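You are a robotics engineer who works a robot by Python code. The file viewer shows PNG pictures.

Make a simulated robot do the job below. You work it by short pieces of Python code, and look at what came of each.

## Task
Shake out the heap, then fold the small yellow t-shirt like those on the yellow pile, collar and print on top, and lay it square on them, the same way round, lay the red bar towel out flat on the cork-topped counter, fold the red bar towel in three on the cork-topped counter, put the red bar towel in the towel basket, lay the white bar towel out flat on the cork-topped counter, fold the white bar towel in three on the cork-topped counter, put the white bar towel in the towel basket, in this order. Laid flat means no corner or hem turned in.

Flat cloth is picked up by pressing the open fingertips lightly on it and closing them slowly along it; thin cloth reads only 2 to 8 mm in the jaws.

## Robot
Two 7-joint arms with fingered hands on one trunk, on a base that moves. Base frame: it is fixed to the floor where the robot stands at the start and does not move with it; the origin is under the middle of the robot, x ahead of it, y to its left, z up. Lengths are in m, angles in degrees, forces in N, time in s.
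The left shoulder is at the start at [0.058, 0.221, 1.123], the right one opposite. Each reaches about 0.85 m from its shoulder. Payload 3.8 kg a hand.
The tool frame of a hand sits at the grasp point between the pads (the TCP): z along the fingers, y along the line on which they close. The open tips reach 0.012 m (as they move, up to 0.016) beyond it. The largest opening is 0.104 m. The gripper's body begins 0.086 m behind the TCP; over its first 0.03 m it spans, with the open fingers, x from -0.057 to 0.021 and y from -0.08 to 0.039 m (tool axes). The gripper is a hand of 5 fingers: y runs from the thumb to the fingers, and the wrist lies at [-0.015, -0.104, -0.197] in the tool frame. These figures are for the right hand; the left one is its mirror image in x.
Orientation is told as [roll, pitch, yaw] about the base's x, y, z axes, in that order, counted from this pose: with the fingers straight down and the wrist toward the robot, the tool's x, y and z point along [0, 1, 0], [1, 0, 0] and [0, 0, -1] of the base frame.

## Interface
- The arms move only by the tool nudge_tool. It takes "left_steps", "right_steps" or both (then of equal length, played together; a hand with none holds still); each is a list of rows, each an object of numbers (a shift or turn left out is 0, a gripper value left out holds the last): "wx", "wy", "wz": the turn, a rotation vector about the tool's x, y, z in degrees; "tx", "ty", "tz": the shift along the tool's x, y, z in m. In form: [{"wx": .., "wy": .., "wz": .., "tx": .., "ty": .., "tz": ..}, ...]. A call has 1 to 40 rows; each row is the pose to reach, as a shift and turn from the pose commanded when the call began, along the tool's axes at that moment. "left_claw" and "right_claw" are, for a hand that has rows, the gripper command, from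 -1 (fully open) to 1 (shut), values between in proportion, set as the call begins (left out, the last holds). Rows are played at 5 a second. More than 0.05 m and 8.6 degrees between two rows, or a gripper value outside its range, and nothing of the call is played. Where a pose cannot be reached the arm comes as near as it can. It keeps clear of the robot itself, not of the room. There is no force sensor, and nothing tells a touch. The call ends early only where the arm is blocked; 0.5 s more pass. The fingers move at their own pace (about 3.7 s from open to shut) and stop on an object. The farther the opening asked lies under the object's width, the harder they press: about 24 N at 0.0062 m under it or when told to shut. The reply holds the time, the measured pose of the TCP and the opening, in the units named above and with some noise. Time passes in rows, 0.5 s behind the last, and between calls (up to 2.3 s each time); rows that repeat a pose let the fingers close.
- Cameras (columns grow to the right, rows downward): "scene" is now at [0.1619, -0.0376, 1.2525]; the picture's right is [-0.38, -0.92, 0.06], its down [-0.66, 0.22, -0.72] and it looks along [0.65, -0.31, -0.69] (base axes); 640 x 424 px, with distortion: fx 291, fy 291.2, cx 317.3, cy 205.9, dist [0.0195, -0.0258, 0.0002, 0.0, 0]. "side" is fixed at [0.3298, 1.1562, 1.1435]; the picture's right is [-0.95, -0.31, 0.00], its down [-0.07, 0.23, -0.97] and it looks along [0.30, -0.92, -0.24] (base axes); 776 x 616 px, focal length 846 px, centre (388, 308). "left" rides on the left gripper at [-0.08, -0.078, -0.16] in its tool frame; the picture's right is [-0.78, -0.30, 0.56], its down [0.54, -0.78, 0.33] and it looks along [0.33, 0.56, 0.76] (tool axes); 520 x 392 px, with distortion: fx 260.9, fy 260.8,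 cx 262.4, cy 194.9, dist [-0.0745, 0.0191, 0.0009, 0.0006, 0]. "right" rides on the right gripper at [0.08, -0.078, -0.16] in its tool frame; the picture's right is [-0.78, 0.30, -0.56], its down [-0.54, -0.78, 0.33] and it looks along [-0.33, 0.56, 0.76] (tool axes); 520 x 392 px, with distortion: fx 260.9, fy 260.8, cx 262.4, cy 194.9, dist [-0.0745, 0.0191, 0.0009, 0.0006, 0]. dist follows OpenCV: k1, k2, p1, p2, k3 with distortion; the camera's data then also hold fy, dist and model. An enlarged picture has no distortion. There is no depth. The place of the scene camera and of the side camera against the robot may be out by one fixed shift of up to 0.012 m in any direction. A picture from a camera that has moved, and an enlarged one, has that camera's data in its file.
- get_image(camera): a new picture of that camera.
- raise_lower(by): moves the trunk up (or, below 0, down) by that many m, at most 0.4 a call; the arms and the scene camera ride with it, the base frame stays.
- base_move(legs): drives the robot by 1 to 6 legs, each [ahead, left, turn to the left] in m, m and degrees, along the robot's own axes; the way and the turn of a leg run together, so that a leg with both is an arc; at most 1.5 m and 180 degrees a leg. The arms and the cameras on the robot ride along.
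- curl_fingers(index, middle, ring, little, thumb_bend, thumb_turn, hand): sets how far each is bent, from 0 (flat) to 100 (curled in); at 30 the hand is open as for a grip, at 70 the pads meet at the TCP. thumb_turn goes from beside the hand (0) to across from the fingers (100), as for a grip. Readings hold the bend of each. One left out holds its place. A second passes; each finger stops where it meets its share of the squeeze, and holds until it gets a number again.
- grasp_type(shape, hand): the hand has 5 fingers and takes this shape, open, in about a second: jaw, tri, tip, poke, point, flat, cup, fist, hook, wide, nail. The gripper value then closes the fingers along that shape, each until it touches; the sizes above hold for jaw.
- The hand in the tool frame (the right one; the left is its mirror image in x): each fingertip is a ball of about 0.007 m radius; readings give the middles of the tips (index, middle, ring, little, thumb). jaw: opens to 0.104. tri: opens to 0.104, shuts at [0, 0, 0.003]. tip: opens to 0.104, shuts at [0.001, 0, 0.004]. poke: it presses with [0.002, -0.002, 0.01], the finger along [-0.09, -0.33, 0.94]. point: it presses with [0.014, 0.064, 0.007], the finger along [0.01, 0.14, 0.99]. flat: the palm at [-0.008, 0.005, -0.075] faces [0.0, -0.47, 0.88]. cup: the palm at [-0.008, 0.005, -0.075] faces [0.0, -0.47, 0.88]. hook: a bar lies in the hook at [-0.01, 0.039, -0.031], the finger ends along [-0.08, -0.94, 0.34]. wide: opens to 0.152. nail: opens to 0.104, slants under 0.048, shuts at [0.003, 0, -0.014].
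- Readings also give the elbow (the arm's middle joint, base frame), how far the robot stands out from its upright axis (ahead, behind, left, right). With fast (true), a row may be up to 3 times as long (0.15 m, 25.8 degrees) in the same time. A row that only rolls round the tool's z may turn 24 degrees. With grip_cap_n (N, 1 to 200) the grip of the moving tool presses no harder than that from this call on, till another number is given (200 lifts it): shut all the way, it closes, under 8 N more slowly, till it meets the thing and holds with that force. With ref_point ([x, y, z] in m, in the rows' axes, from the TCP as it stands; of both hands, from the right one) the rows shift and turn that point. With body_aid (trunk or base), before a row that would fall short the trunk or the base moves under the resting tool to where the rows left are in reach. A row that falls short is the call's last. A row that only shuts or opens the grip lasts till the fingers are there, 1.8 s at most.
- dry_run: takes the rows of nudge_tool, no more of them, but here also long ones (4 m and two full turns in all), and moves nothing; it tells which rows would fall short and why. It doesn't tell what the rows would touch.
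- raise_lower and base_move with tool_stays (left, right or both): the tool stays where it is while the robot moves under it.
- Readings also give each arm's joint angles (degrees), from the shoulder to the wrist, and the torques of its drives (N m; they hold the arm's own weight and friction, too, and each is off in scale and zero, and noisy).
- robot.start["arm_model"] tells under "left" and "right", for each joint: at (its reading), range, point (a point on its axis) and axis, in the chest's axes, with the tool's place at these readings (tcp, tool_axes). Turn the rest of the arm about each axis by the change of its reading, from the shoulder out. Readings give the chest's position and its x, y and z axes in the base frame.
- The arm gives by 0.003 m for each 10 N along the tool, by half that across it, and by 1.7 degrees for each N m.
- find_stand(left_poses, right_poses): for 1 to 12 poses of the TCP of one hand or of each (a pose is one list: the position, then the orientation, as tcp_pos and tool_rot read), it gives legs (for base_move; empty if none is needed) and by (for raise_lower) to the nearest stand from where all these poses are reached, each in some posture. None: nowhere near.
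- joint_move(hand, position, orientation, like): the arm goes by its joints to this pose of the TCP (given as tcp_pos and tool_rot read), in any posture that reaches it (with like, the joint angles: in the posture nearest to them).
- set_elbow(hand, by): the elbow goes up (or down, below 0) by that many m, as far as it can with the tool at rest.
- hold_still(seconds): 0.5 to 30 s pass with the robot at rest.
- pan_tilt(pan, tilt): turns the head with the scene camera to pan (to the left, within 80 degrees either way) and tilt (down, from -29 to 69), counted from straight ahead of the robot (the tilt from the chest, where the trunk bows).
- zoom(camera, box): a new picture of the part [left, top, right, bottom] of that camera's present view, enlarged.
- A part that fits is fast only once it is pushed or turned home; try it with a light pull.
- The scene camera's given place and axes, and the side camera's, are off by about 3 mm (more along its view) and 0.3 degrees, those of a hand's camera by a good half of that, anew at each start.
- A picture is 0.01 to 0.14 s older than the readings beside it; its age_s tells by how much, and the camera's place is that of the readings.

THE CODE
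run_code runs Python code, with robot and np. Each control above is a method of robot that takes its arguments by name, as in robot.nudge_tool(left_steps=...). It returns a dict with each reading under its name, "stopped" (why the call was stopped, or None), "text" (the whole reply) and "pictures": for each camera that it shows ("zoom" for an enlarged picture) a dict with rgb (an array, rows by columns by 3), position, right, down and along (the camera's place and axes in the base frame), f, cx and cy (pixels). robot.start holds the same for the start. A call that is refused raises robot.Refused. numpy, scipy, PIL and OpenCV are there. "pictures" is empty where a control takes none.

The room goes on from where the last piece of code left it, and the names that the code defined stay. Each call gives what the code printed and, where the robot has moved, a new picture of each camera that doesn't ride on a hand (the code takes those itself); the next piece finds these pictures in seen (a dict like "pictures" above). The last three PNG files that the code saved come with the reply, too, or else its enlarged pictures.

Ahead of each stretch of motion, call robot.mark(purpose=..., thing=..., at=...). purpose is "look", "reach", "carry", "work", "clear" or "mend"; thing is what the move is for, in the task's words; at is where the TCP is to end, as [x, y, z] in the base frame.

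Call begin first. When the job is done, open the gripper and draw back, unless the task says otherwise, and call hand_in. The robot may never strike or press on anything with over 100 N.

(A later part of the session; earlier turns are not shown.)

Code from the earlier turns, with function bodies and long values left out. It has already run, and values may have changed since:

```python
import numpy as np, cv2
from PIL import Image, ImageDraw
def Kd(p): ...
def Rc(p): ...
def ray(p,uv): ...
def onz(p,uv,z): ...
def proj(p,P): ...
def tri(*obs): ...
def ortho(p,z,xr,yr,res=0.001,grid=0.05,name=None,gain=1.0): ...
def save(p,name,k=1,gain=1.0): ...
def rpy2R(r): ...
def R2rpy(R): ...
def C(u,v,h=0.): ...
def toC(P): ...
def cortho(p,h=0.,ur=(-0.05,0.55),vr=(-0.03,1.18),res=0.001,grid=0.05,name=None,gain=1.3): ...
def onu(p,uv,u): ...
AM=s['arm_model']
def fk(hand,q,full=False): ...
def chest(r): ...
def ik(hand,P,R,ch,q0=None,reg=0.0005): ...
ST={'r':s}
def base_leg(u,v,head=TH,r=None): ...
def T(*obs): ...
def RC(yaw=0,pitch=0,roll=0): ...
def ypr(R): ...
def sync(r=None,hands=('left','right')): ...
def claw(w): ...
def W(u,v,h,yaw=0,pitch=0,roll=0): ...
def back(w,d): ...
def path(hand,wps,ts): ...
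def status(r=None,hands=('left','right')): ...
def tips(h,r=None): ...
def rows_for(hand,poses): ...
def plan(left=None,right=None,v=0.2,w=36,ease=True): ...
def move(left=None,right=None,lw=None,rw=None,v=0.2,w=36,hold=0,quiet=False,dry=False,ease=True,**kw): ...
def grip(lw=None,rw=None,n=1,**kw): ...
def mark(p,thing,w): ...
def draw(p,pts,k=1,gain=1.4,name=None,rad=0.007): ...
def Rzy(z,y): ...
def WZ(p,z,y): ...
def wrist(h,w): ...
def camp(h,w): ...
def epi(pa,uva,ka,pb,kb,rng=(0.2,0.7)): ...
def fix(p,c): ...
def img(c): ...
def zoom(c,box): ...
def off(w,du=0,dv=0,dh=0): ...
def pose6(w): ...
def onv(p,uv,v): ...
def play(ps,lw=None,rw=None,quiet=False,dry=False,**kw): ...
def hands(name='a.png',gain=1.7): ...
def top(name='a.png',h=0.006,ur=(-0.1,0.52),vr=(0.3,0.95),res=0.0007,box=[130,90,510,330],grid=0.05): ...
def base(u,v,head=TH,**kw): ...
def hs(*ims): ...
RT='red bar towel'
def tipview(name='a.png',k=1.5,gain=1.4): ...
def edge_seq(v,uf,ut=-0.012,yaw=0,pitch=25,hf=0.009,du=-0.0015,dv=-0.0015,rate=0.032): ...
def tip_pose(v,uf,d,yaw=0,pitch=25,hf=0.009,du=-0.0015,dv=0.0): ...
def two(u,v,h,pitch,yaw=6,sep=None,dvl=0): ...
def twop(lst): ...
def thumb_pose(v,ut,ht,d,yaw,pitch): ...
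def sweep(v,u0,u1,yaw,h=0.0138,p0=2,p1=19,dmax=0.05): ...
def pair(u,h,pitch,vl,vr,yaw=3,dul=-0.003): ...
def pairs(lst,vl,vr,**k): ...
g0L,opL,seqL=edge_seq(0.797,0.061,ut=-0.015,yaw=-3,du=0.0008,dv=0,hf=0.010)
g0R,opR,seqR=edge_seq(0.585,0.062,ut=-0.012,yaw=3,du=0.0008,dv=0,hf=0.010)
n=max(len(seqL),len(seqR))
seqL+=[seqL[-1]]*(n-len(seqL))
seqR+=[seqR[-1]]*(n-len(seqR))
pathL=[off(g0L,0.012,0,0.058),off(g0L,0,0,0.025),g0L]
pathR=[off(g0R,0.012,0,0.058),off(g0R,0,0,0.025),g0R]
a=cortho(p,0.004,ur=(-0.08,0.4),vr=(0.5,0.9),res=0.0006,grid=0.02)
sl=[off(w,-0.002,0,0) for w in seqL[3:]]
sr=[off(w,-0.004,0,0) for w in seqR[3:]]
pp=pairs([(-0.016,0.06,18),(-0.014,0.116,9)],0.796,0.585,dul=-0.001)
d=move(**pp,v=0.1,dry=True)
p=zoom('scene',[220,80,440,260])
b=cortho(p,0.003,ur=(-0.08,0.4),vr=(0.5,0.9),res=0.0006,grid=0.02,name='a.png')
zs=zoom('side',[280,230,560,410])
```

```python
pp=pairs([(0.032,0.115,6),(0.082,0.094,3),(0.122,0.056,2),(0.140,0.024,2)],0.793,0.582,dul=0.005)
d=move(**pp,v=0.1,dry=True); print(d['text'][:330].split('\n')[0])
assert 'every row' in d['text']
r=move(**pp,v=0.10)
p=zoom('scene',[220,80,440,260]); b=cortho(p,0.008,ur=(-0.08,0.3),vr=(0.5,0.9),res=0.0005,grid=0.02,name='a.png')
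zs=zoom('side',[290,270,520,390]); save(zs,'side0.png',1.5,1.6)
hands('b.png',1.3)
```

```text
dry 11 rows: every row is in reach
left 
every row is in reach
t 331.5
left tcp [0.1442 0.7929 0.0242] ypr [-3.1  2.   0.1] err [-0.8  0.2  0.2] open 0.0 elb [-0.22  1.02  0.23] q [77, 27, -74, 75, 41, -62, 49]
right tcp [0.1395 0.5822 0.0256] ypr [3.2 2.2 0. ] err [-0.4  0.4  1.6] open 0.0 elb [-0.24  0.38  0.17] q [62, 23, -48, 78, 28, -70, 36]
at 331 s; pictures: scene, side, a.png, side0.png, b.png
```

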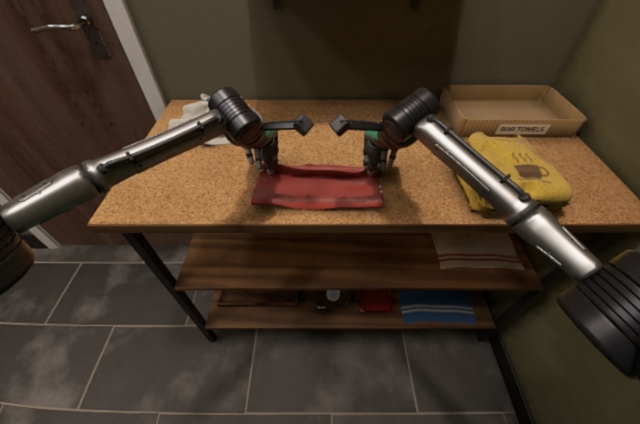

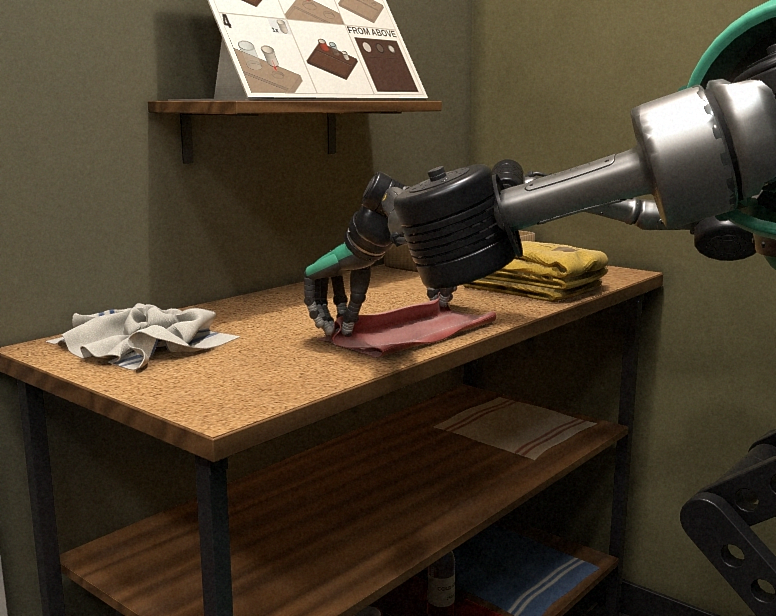

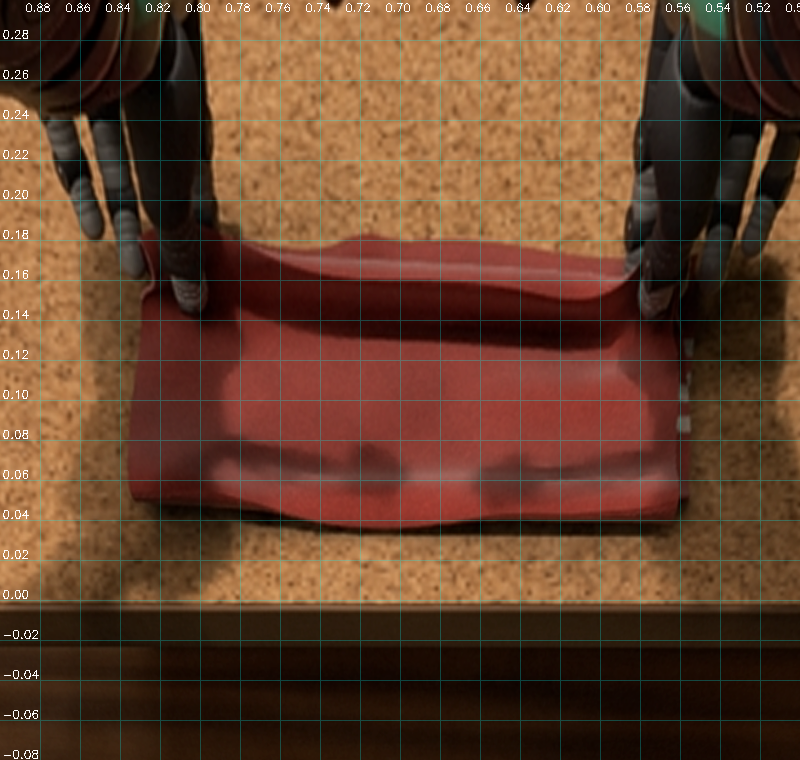

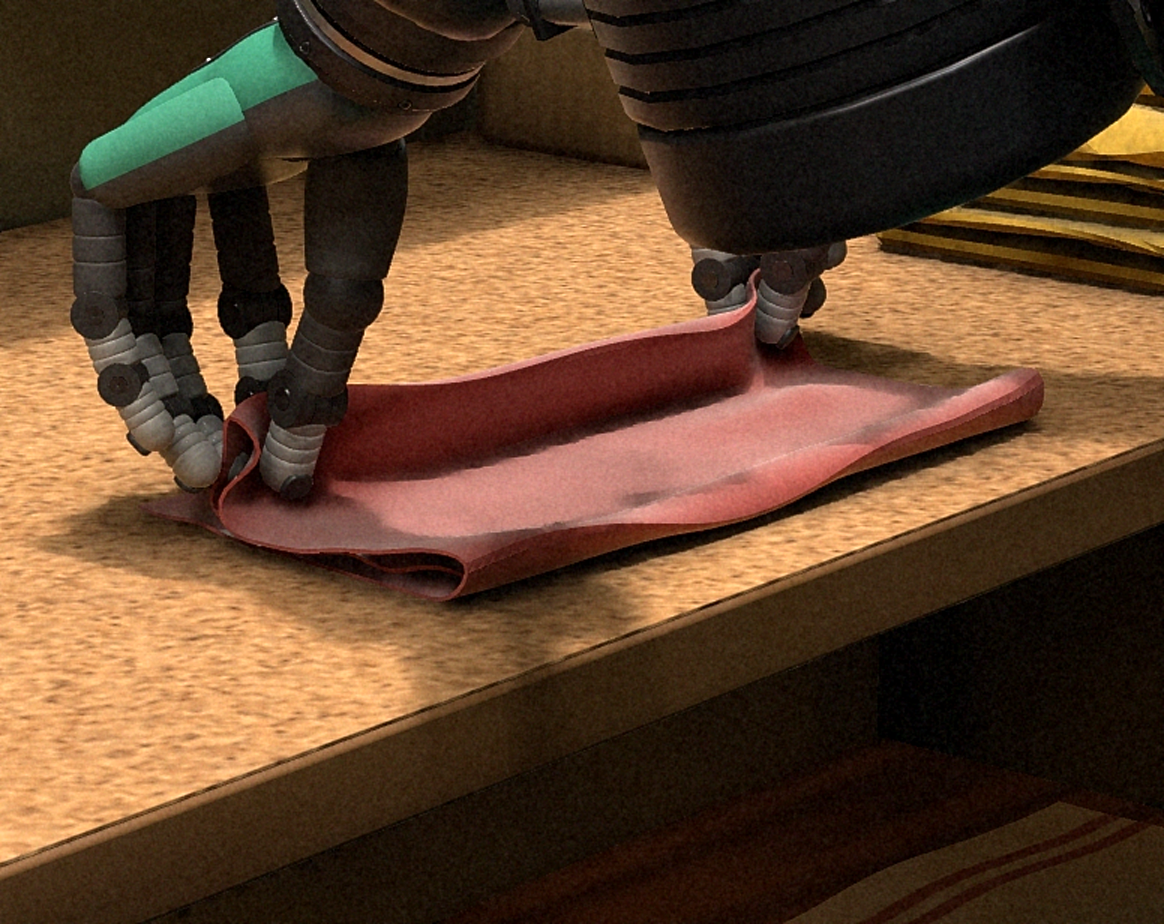

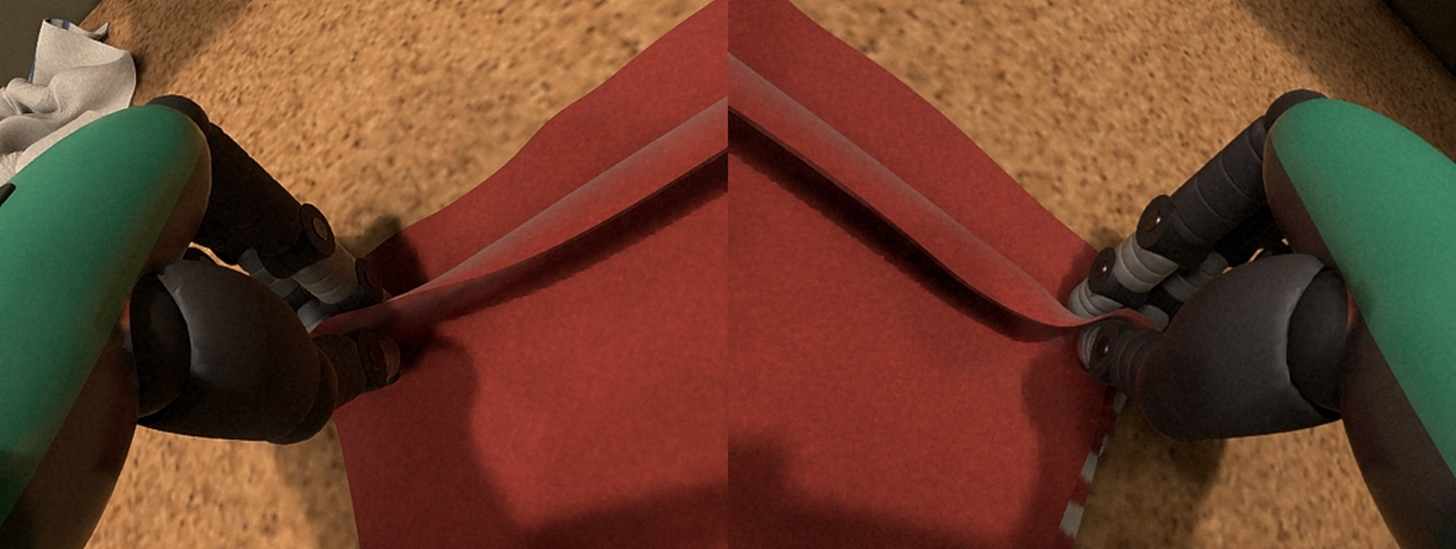

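```python
sL=sweep(0.793,0.137,0.174,-3,h=0.0175); sR=sweep(0.582,0.132,0.169,3,h=0.0175)
sL+=[off(sL[-1],-0.002,0,0.016),off(sL[-1],-0.015,0.01,0.04),off(sL[-1],-0.04,0.035,0.06)]
sR+=[off(sR[-1],-0.002,0,0.016),off(sR[-1],-0.02,0.0,0.036),off(sR[-1],-0.055,0.0,0.046)]
d=play({'left':sL,'right':sR},dry=True); print(d['text'][:330].split('\n')[0])
assert 'every row' in d['text']
mark('clear',RT,sR[-1])
r=play({'left':sL,'right':sR},lw=0.035,rw=0.035)
p=zoom('scene',[220,80,440,260]); b=cortho(p,0.008,ur=(-0.08,0.3),vr=(0.5,0.9),res=0.0005,grid=0.02,name='a.png')
zs=zoom('side',[290,270,520,390]); save(zs,'side0.png',1.5,1.6)
save(np.hstack([img('left')['rgb'],img('right')['rgb']]),'b.png',1.5,1.2)
```

```text
dry 11 rows: every row is in reach
left 
every row is in reach
t 334.2
left tcp [0.1555 0.8265 0.0955] ypr [-2.8 19.4 -0.2] err [-1.   0.   0.6] open 0.0352 elb [-0.24  1.08  0.24] q [78, 39, -73, 91, 28, -57, 60]
right tcp [0.1354 0.5826 0.0826] ypr [ 2.8 19.2  0.1] err [-1.2 -0.1  1.7] open 0.0361 elb [-0.27  0.35  0.15] q [56, 30, -47, 95, 15, -65, 45]
at 334 s; pictures: scene, side, a.png, side0.png, b.png
```

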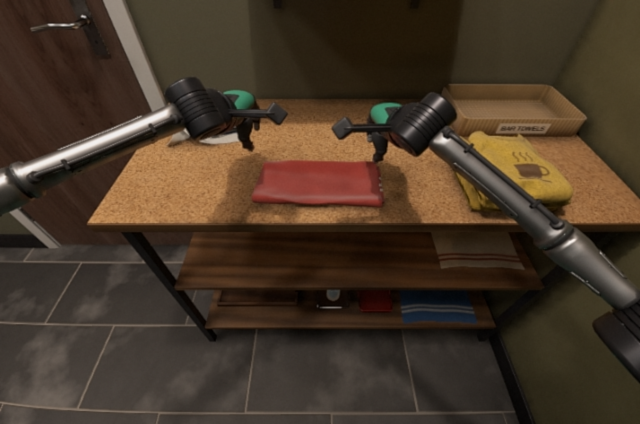

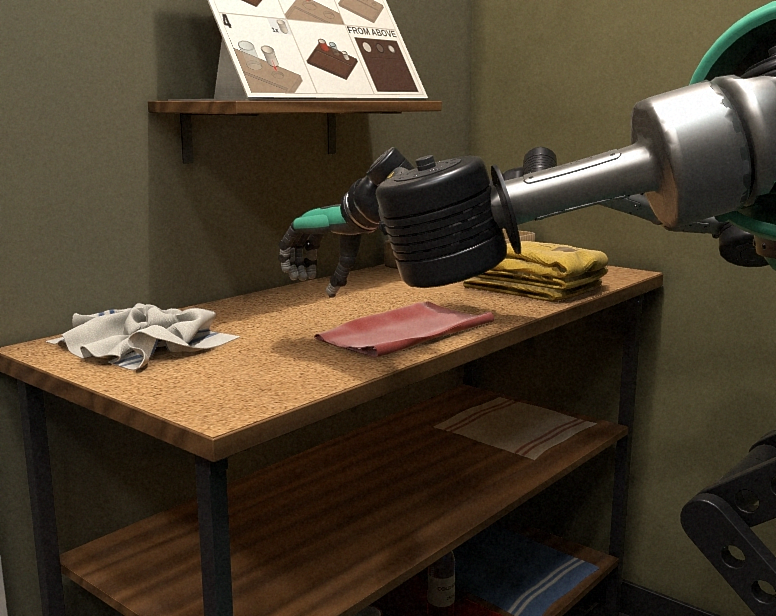

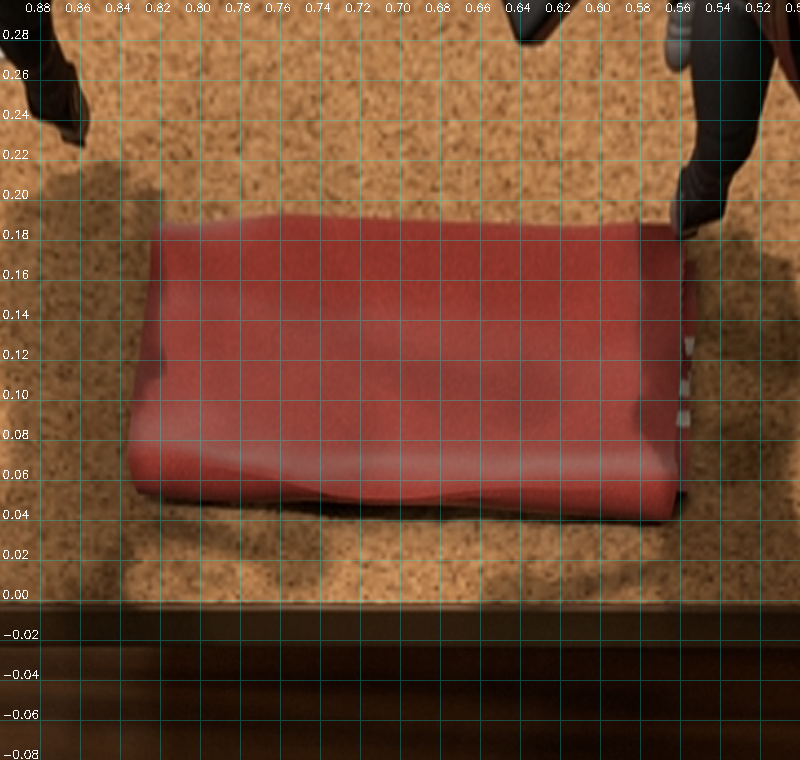

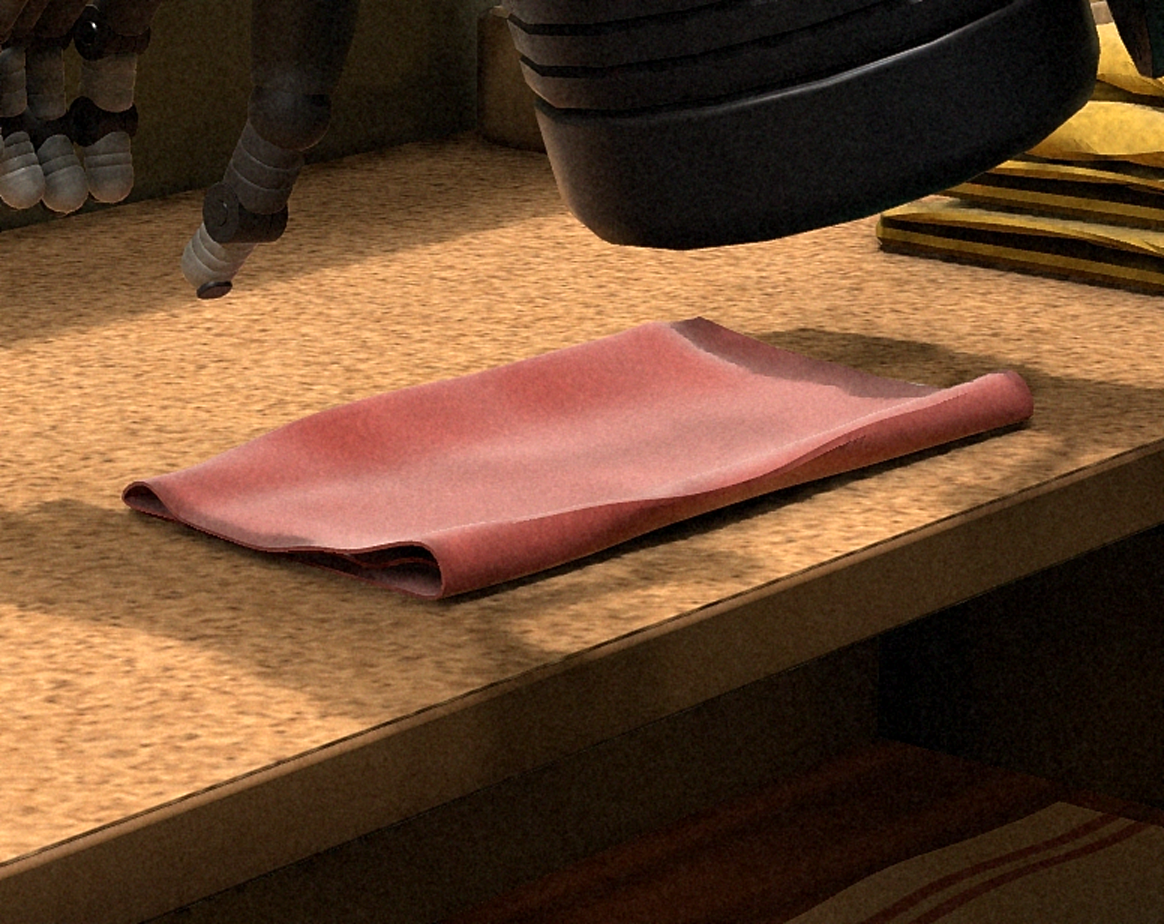

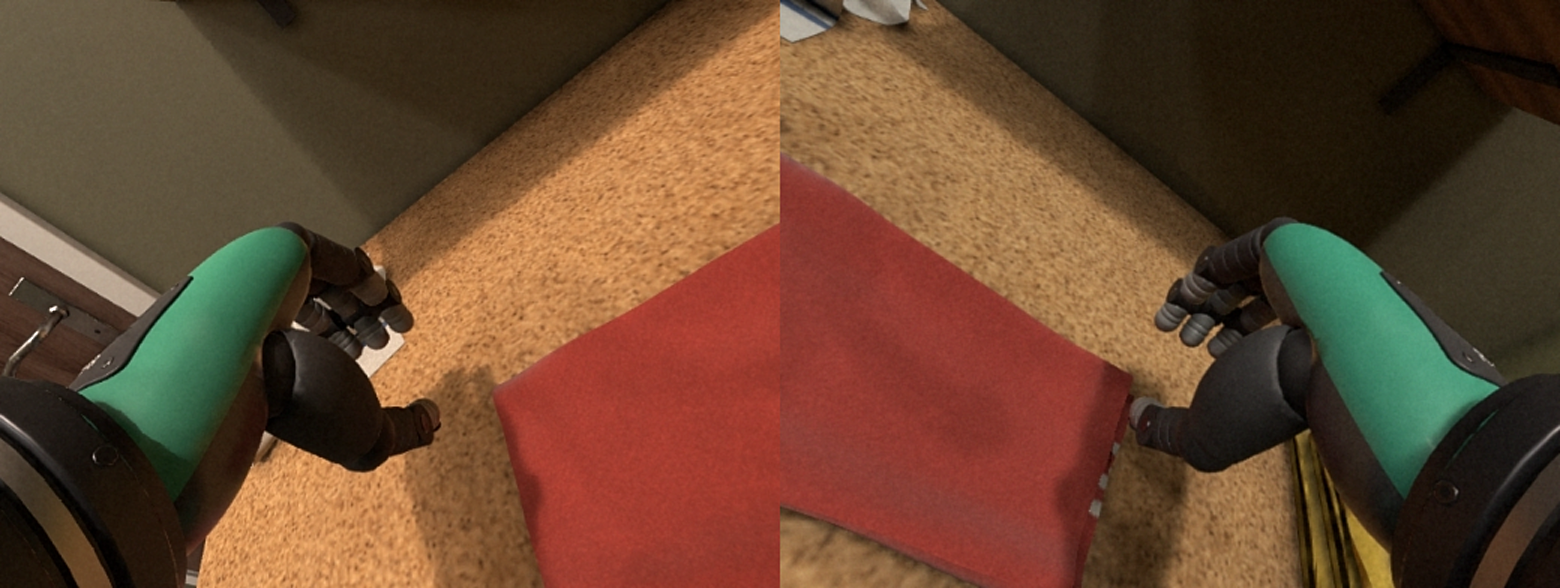

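```python
r=robot.hold_still(seconds=0.8); ST['r']=r
pb=zoom('scene',[425,70,600,150]); sb=zoom('side',[370,205,550,290])
save(pb,'sc.png',1.6,1.4); save(sb,'side0.png',1.4,1.6)
g0R,opR,seqR=edge_seq(0.695,0.087,ut=-0.015,yaw=2,du=0.001,dv=0,hf=0.0112)
pathR=[off(g0R,0.02,-0.03,0.07),off(g0R,0,0,0.03),g0R]
pathL=[W(0.12,0.90,0.125,-5,18),W(0.085,0.97,0.14,-6,16),W(0.08,0.98,0.14,-6,16)]
d=move(left=pathL,right=pathR,v=0.08,dry=True); print(d['text'][:330].split('\n')[0],opR)
assert 'every row' in d['text']
mark('reach',RT,g0R)
r=move(left=pathL,right=pathR,rw=opR,v=[0.11,0.10,0.05])
print(tips('right')[[0,1,2,4]])
save(zoom('right',[60,100,360,380]),'b.png',1.6,1.3)
```

```text
dry 16 rows: every row is in reach
left 
every row is in reach 0.09711314862160898
t 338.2
left tcp [0.0792 0.9799 0.1398] ypr [-5.8 16.  -0.2] err [-0.8  0.3 -0.2] open 0.0352 elb [-0.35  1.18  0.28] q [76, 70, -67, 108, 51, -50, 42]
right tcp [ 0.0339  0.6949 -0.0083] ypr [ 2.1 25.3 -0.2] err [-1.6  0.5  1.1] open 0.0966 elb [-0.31  0.39  0.09] q [42, 22, -61, 103, -16, -70, 67]
[[ 0.0846  0.7021  0.0113]
 [ 0.0871  0.6866  0.0123]
 [ 0.0859  0.6694  0.0159]
 [-0.0163  0.6928 -0.0349]]
at 338 s; pictures: scene, side, sc.png, side0.png, b.png
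```

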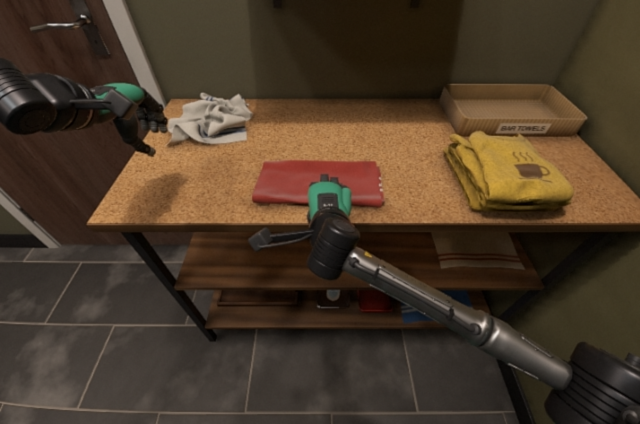

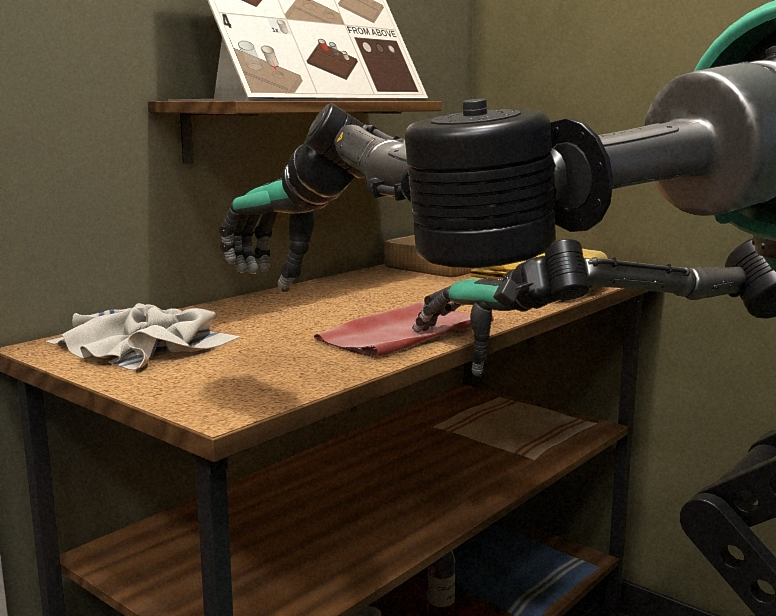

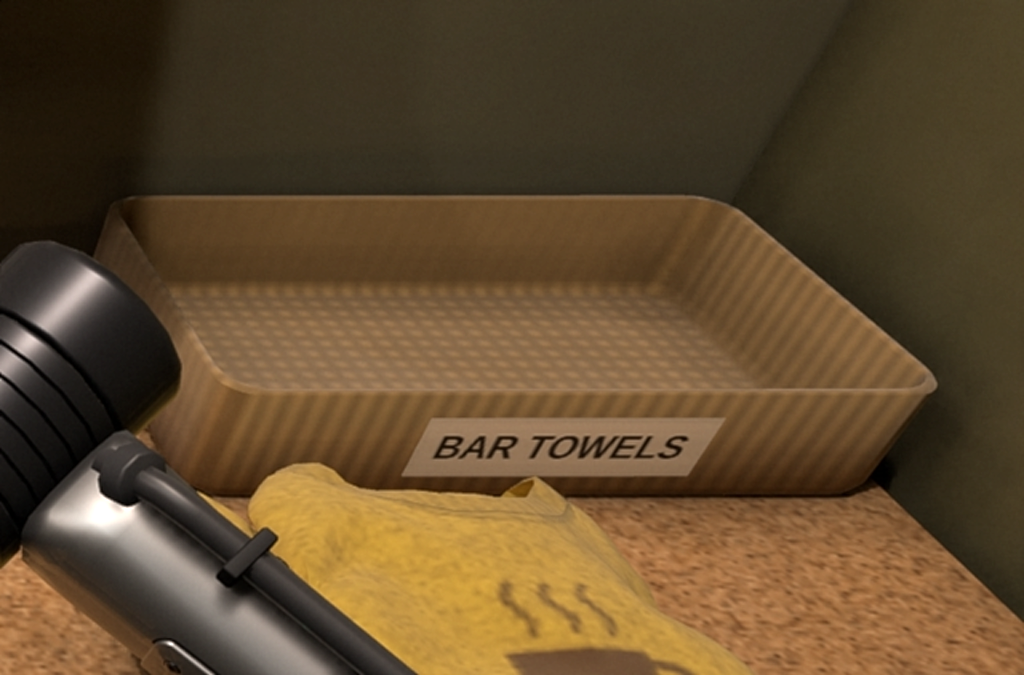

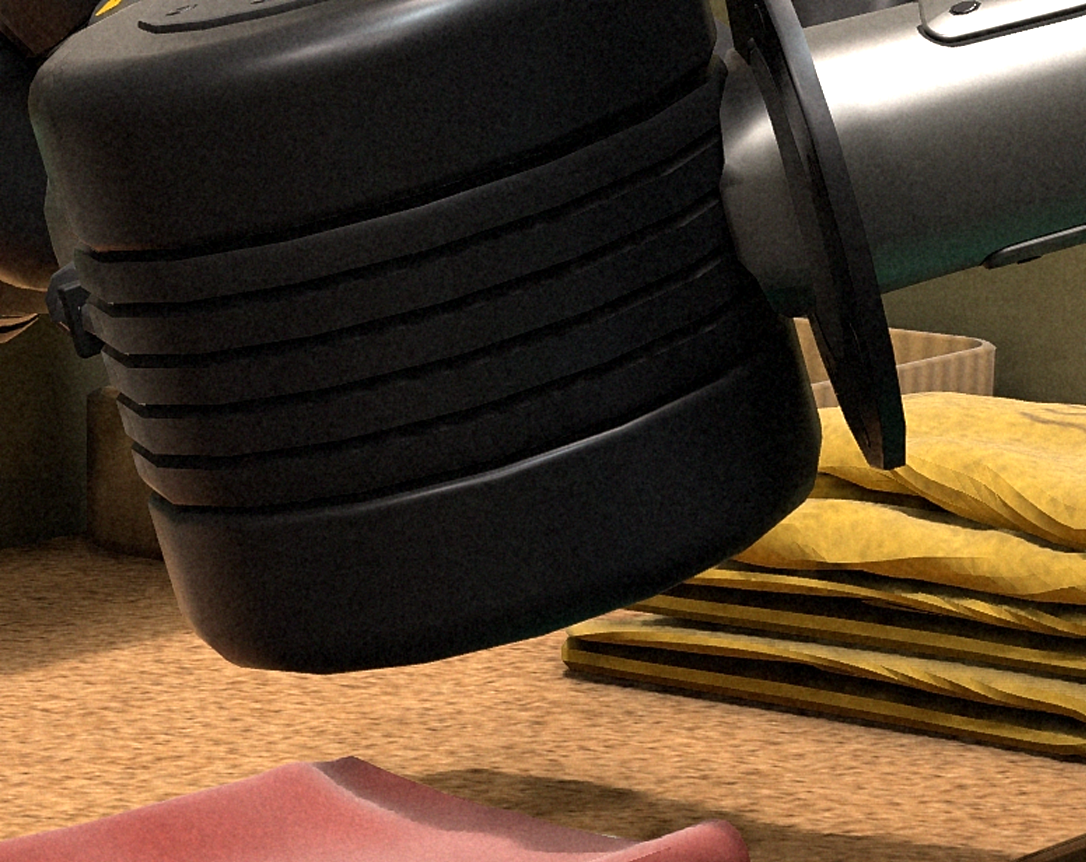

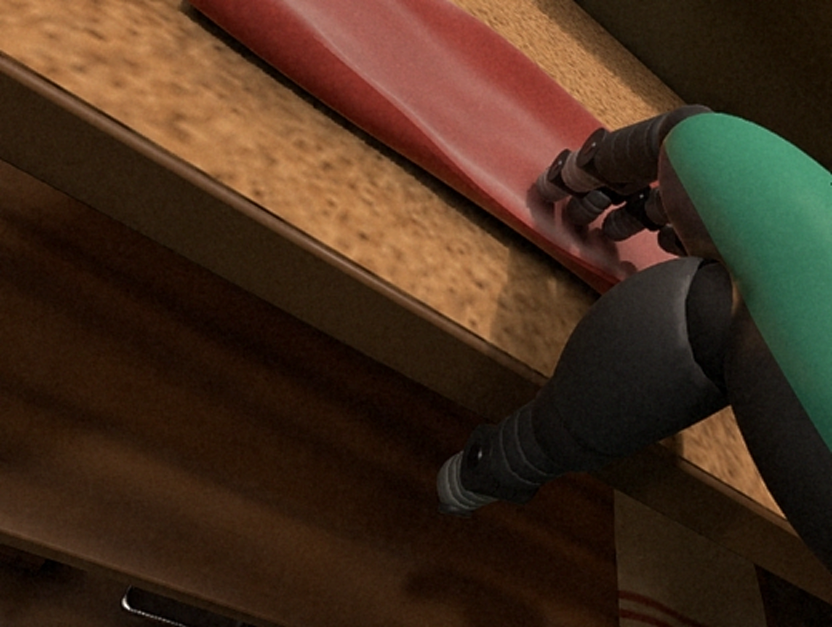

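```python
mark('carry',RT,seqR[-1])
r=play({'right':seqR},rw=0)
print(tips('right')[[0,1,2,4]])
save(zoom('right',[60,100,360,380]),'b.png',1.6,1.3)
zs=zoom('side',[330,270,560,410]); save(zs,'side0.png',1.5,1.6)
p=zoom('scene',[220,80,440,260]); b=cortho(p,0.008,ur=(-0.08,0.3),vr=(0.5,0.9),res=0.0005,grid=0.02,name='a.png')
```

```text
t 342.5
right tcp [-0.0105  0.6941  0.0164] ypr [ 1.9 25.4 -0.1] err [-0.6 -0.7  3.4] open 0.0 elb [-0.32  0.38  0.09] q [40, 24, -62, 114, -18, -77, 66]
[[-0.0032  0.7022  0.0142]
 [-0.0037  0.684   0.014 ]
 [-0.0096  0.668   0.016 ]
 [-0.0179  0.6967  0.0095]]
at 343 s; pictures: scene, side, b.png, side0.png, a.png
```

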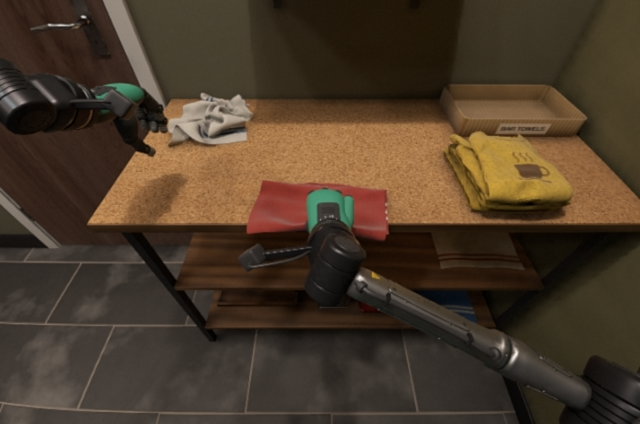

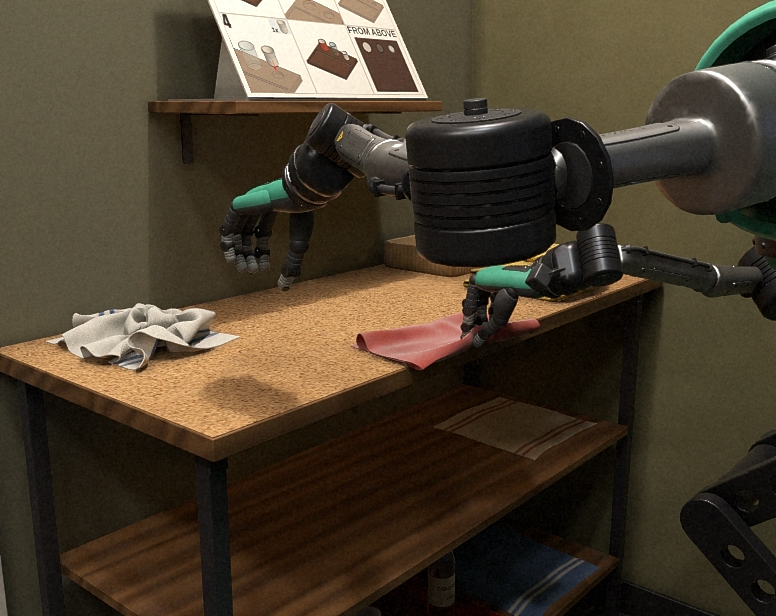

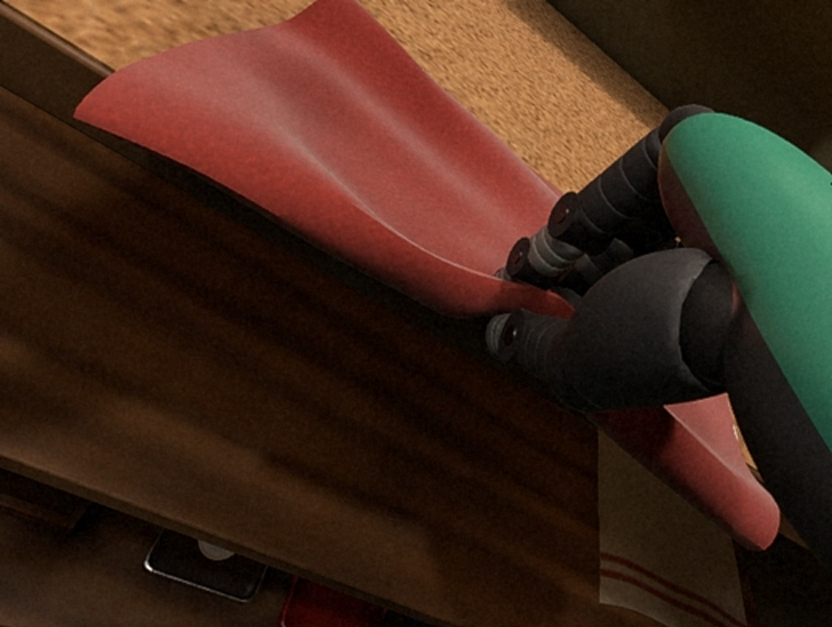

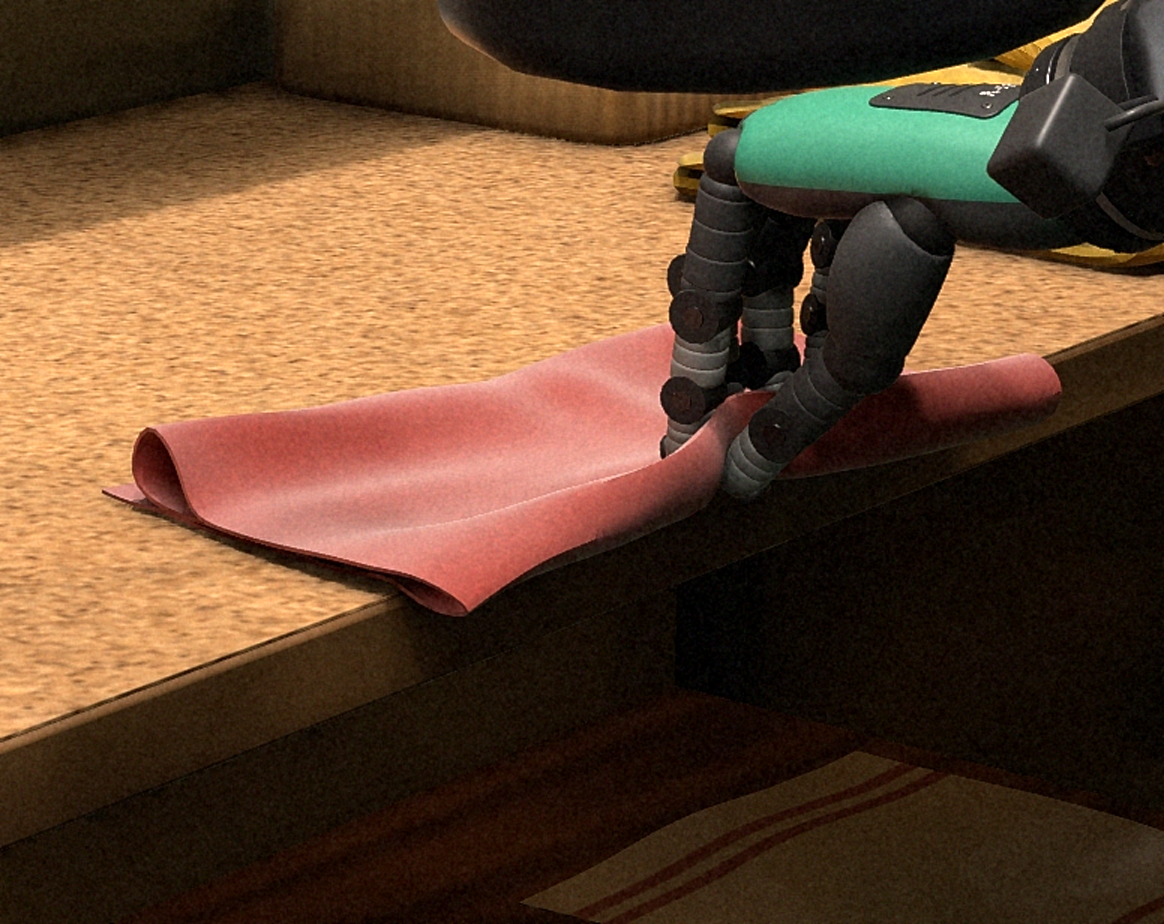

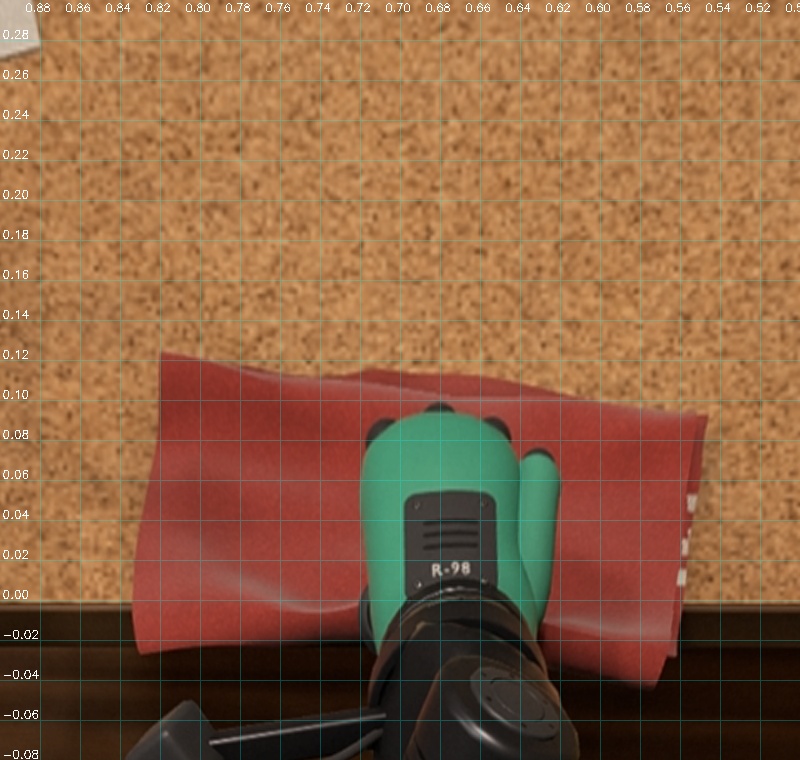

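```python
pathR=[W(0.012,0.692,0.075,0,32),W(0.06,0.66,0.18,-2,45)]
d=move(right=pathR,v=0.12,dry=True); print(d['text'][:330].split('\n')[0])
assert 'every row' in d['text']
mark('carry',RT,W(0.36,0.165,0.04))
r=move(right=pathR,v=0.12)
save(img('right'),'b.png',1.8,1.3)
zs=zoom('side',[330,170,600,390]); save(zs,'side0.png',1.3,1.6)
zc=zoom('scene',[220,60,440,240]); save(zc,'sc.png',1.5,1.4)
```

```text
dry 9 rows: every row is in reach
right 
every row is in reach
t 345.1
right tcp [0.0594 0.6595 0.1808] ypr [-2.  45.1  0. ] err [-0.7 -0.2  0.8] open 0.0 elb [-0.28  0.37  0.13] q [51, 26, -56, 118, -22, -77, 63]
at 347 s; pictures: scene, side, b.png, side0.png, sc.png
```

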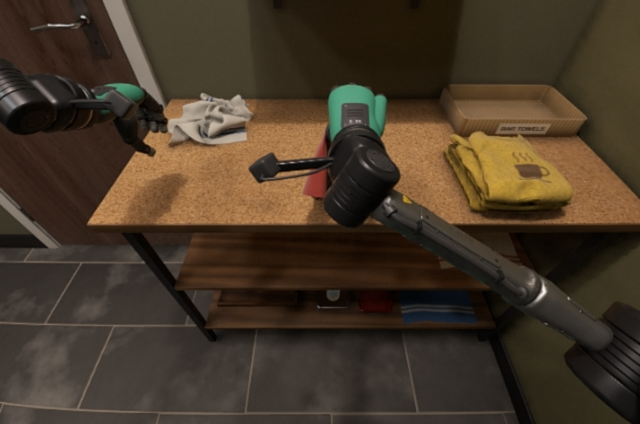

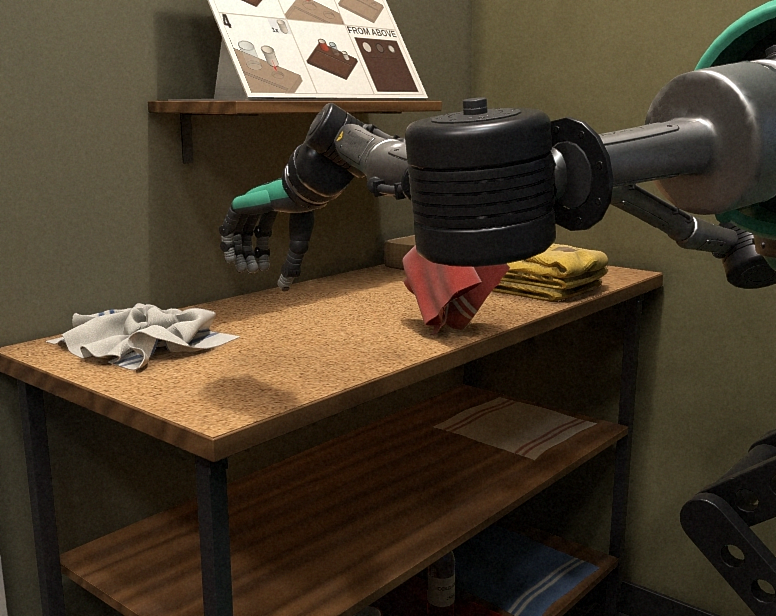

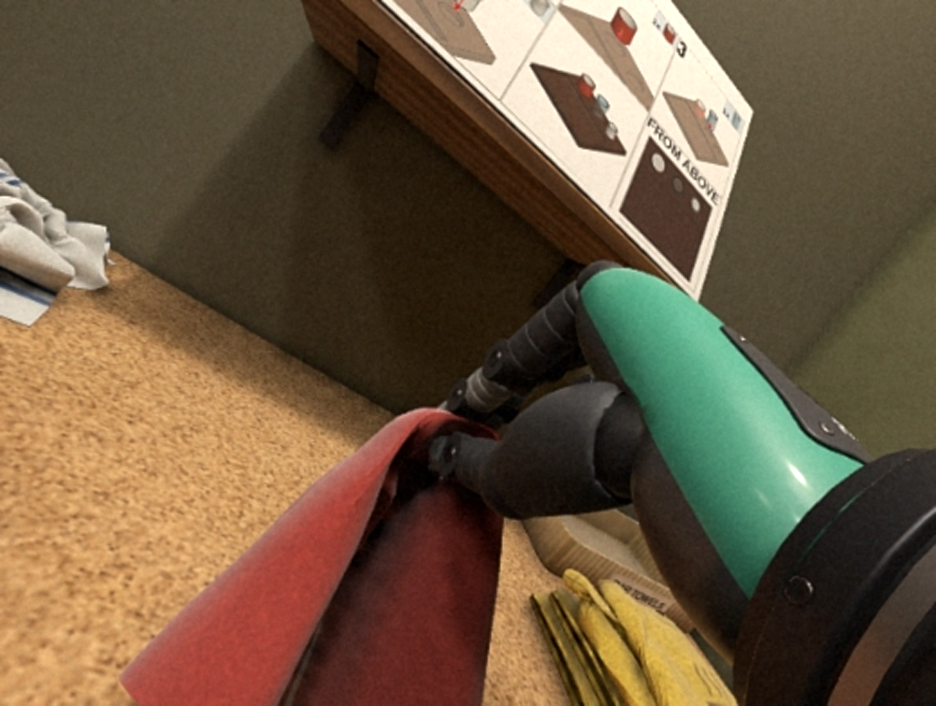

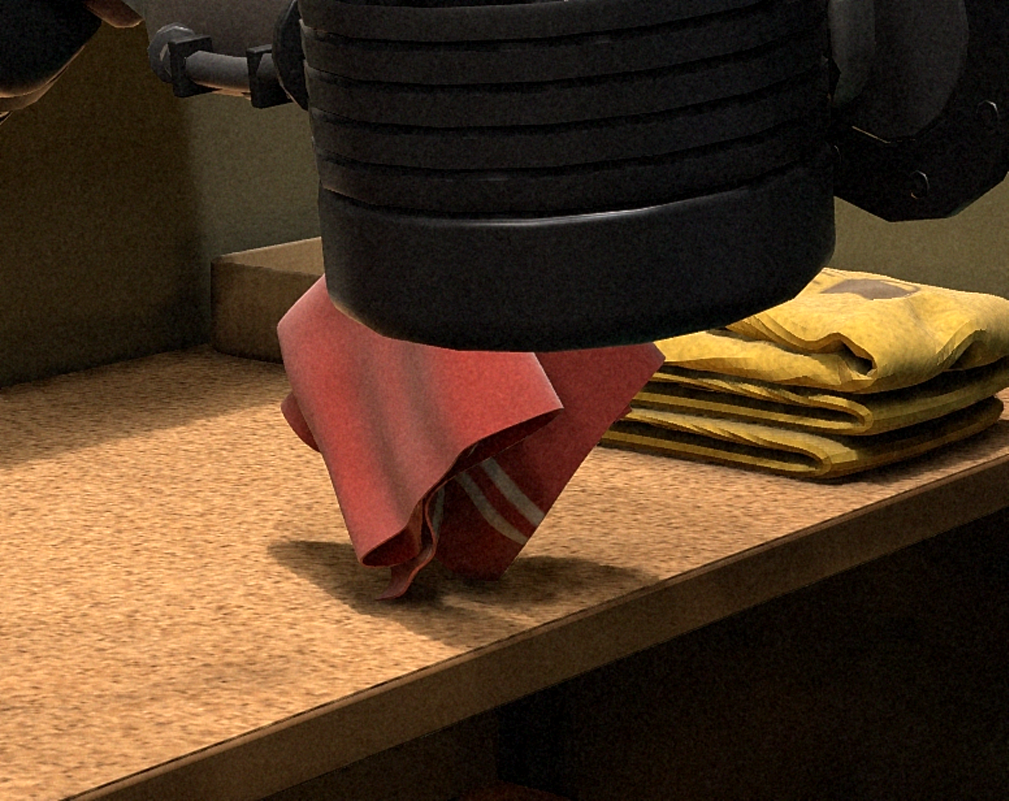

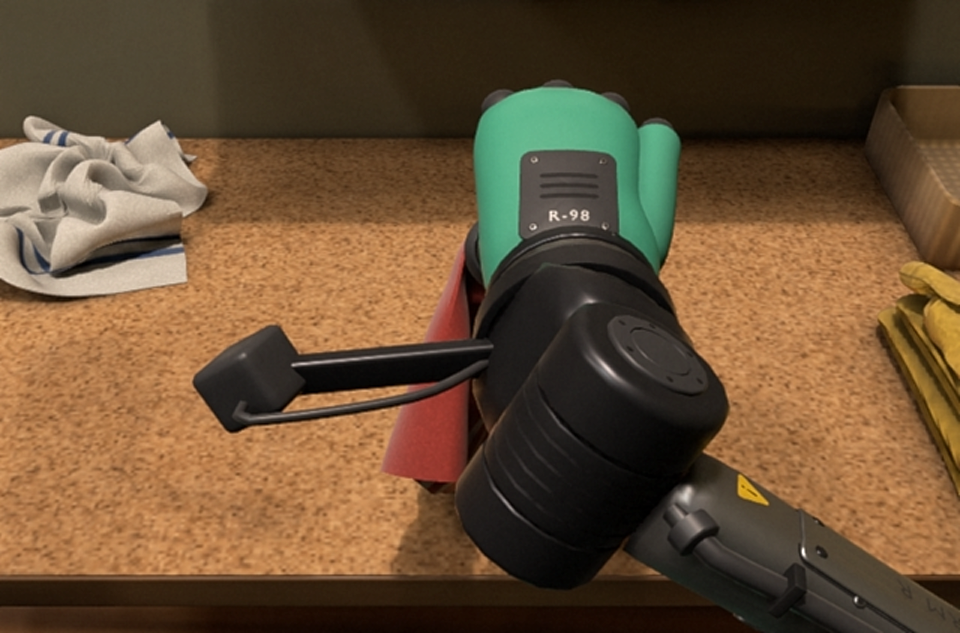

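```python
pr=img('right'); zs=zoom('side',[390,230,520,340]); zc=zoom('scene',[280,130,380,210]); pl=img('left')
save(zs,'side0.png',1.3,1.8); save(zc,'sc.png',1.4,1.6); save(np.hstack([pl['rgb'],pr['rgb']]),'b.png',1.5,1.3)
for h in ('left','right'): print(h,AM[h]['range'])
```

```text
left [[-66.0, 170.0], [-23.0, 147.0], [-147.0, 147.0], [2.0, 144.0], [-164.0, 164.0], [-115.0, 115.0], [-172.0, 172.0]]
right [[-66.0, 170.0], [-23.0, 147.0], [-147.0, 147.0], [2.0, 144.0], [-164.0, 164.0], [-115.0, 115.0], [-172.0, 172.0]]
at 347 s; pictures: side0.png, sc.png, b.png
```

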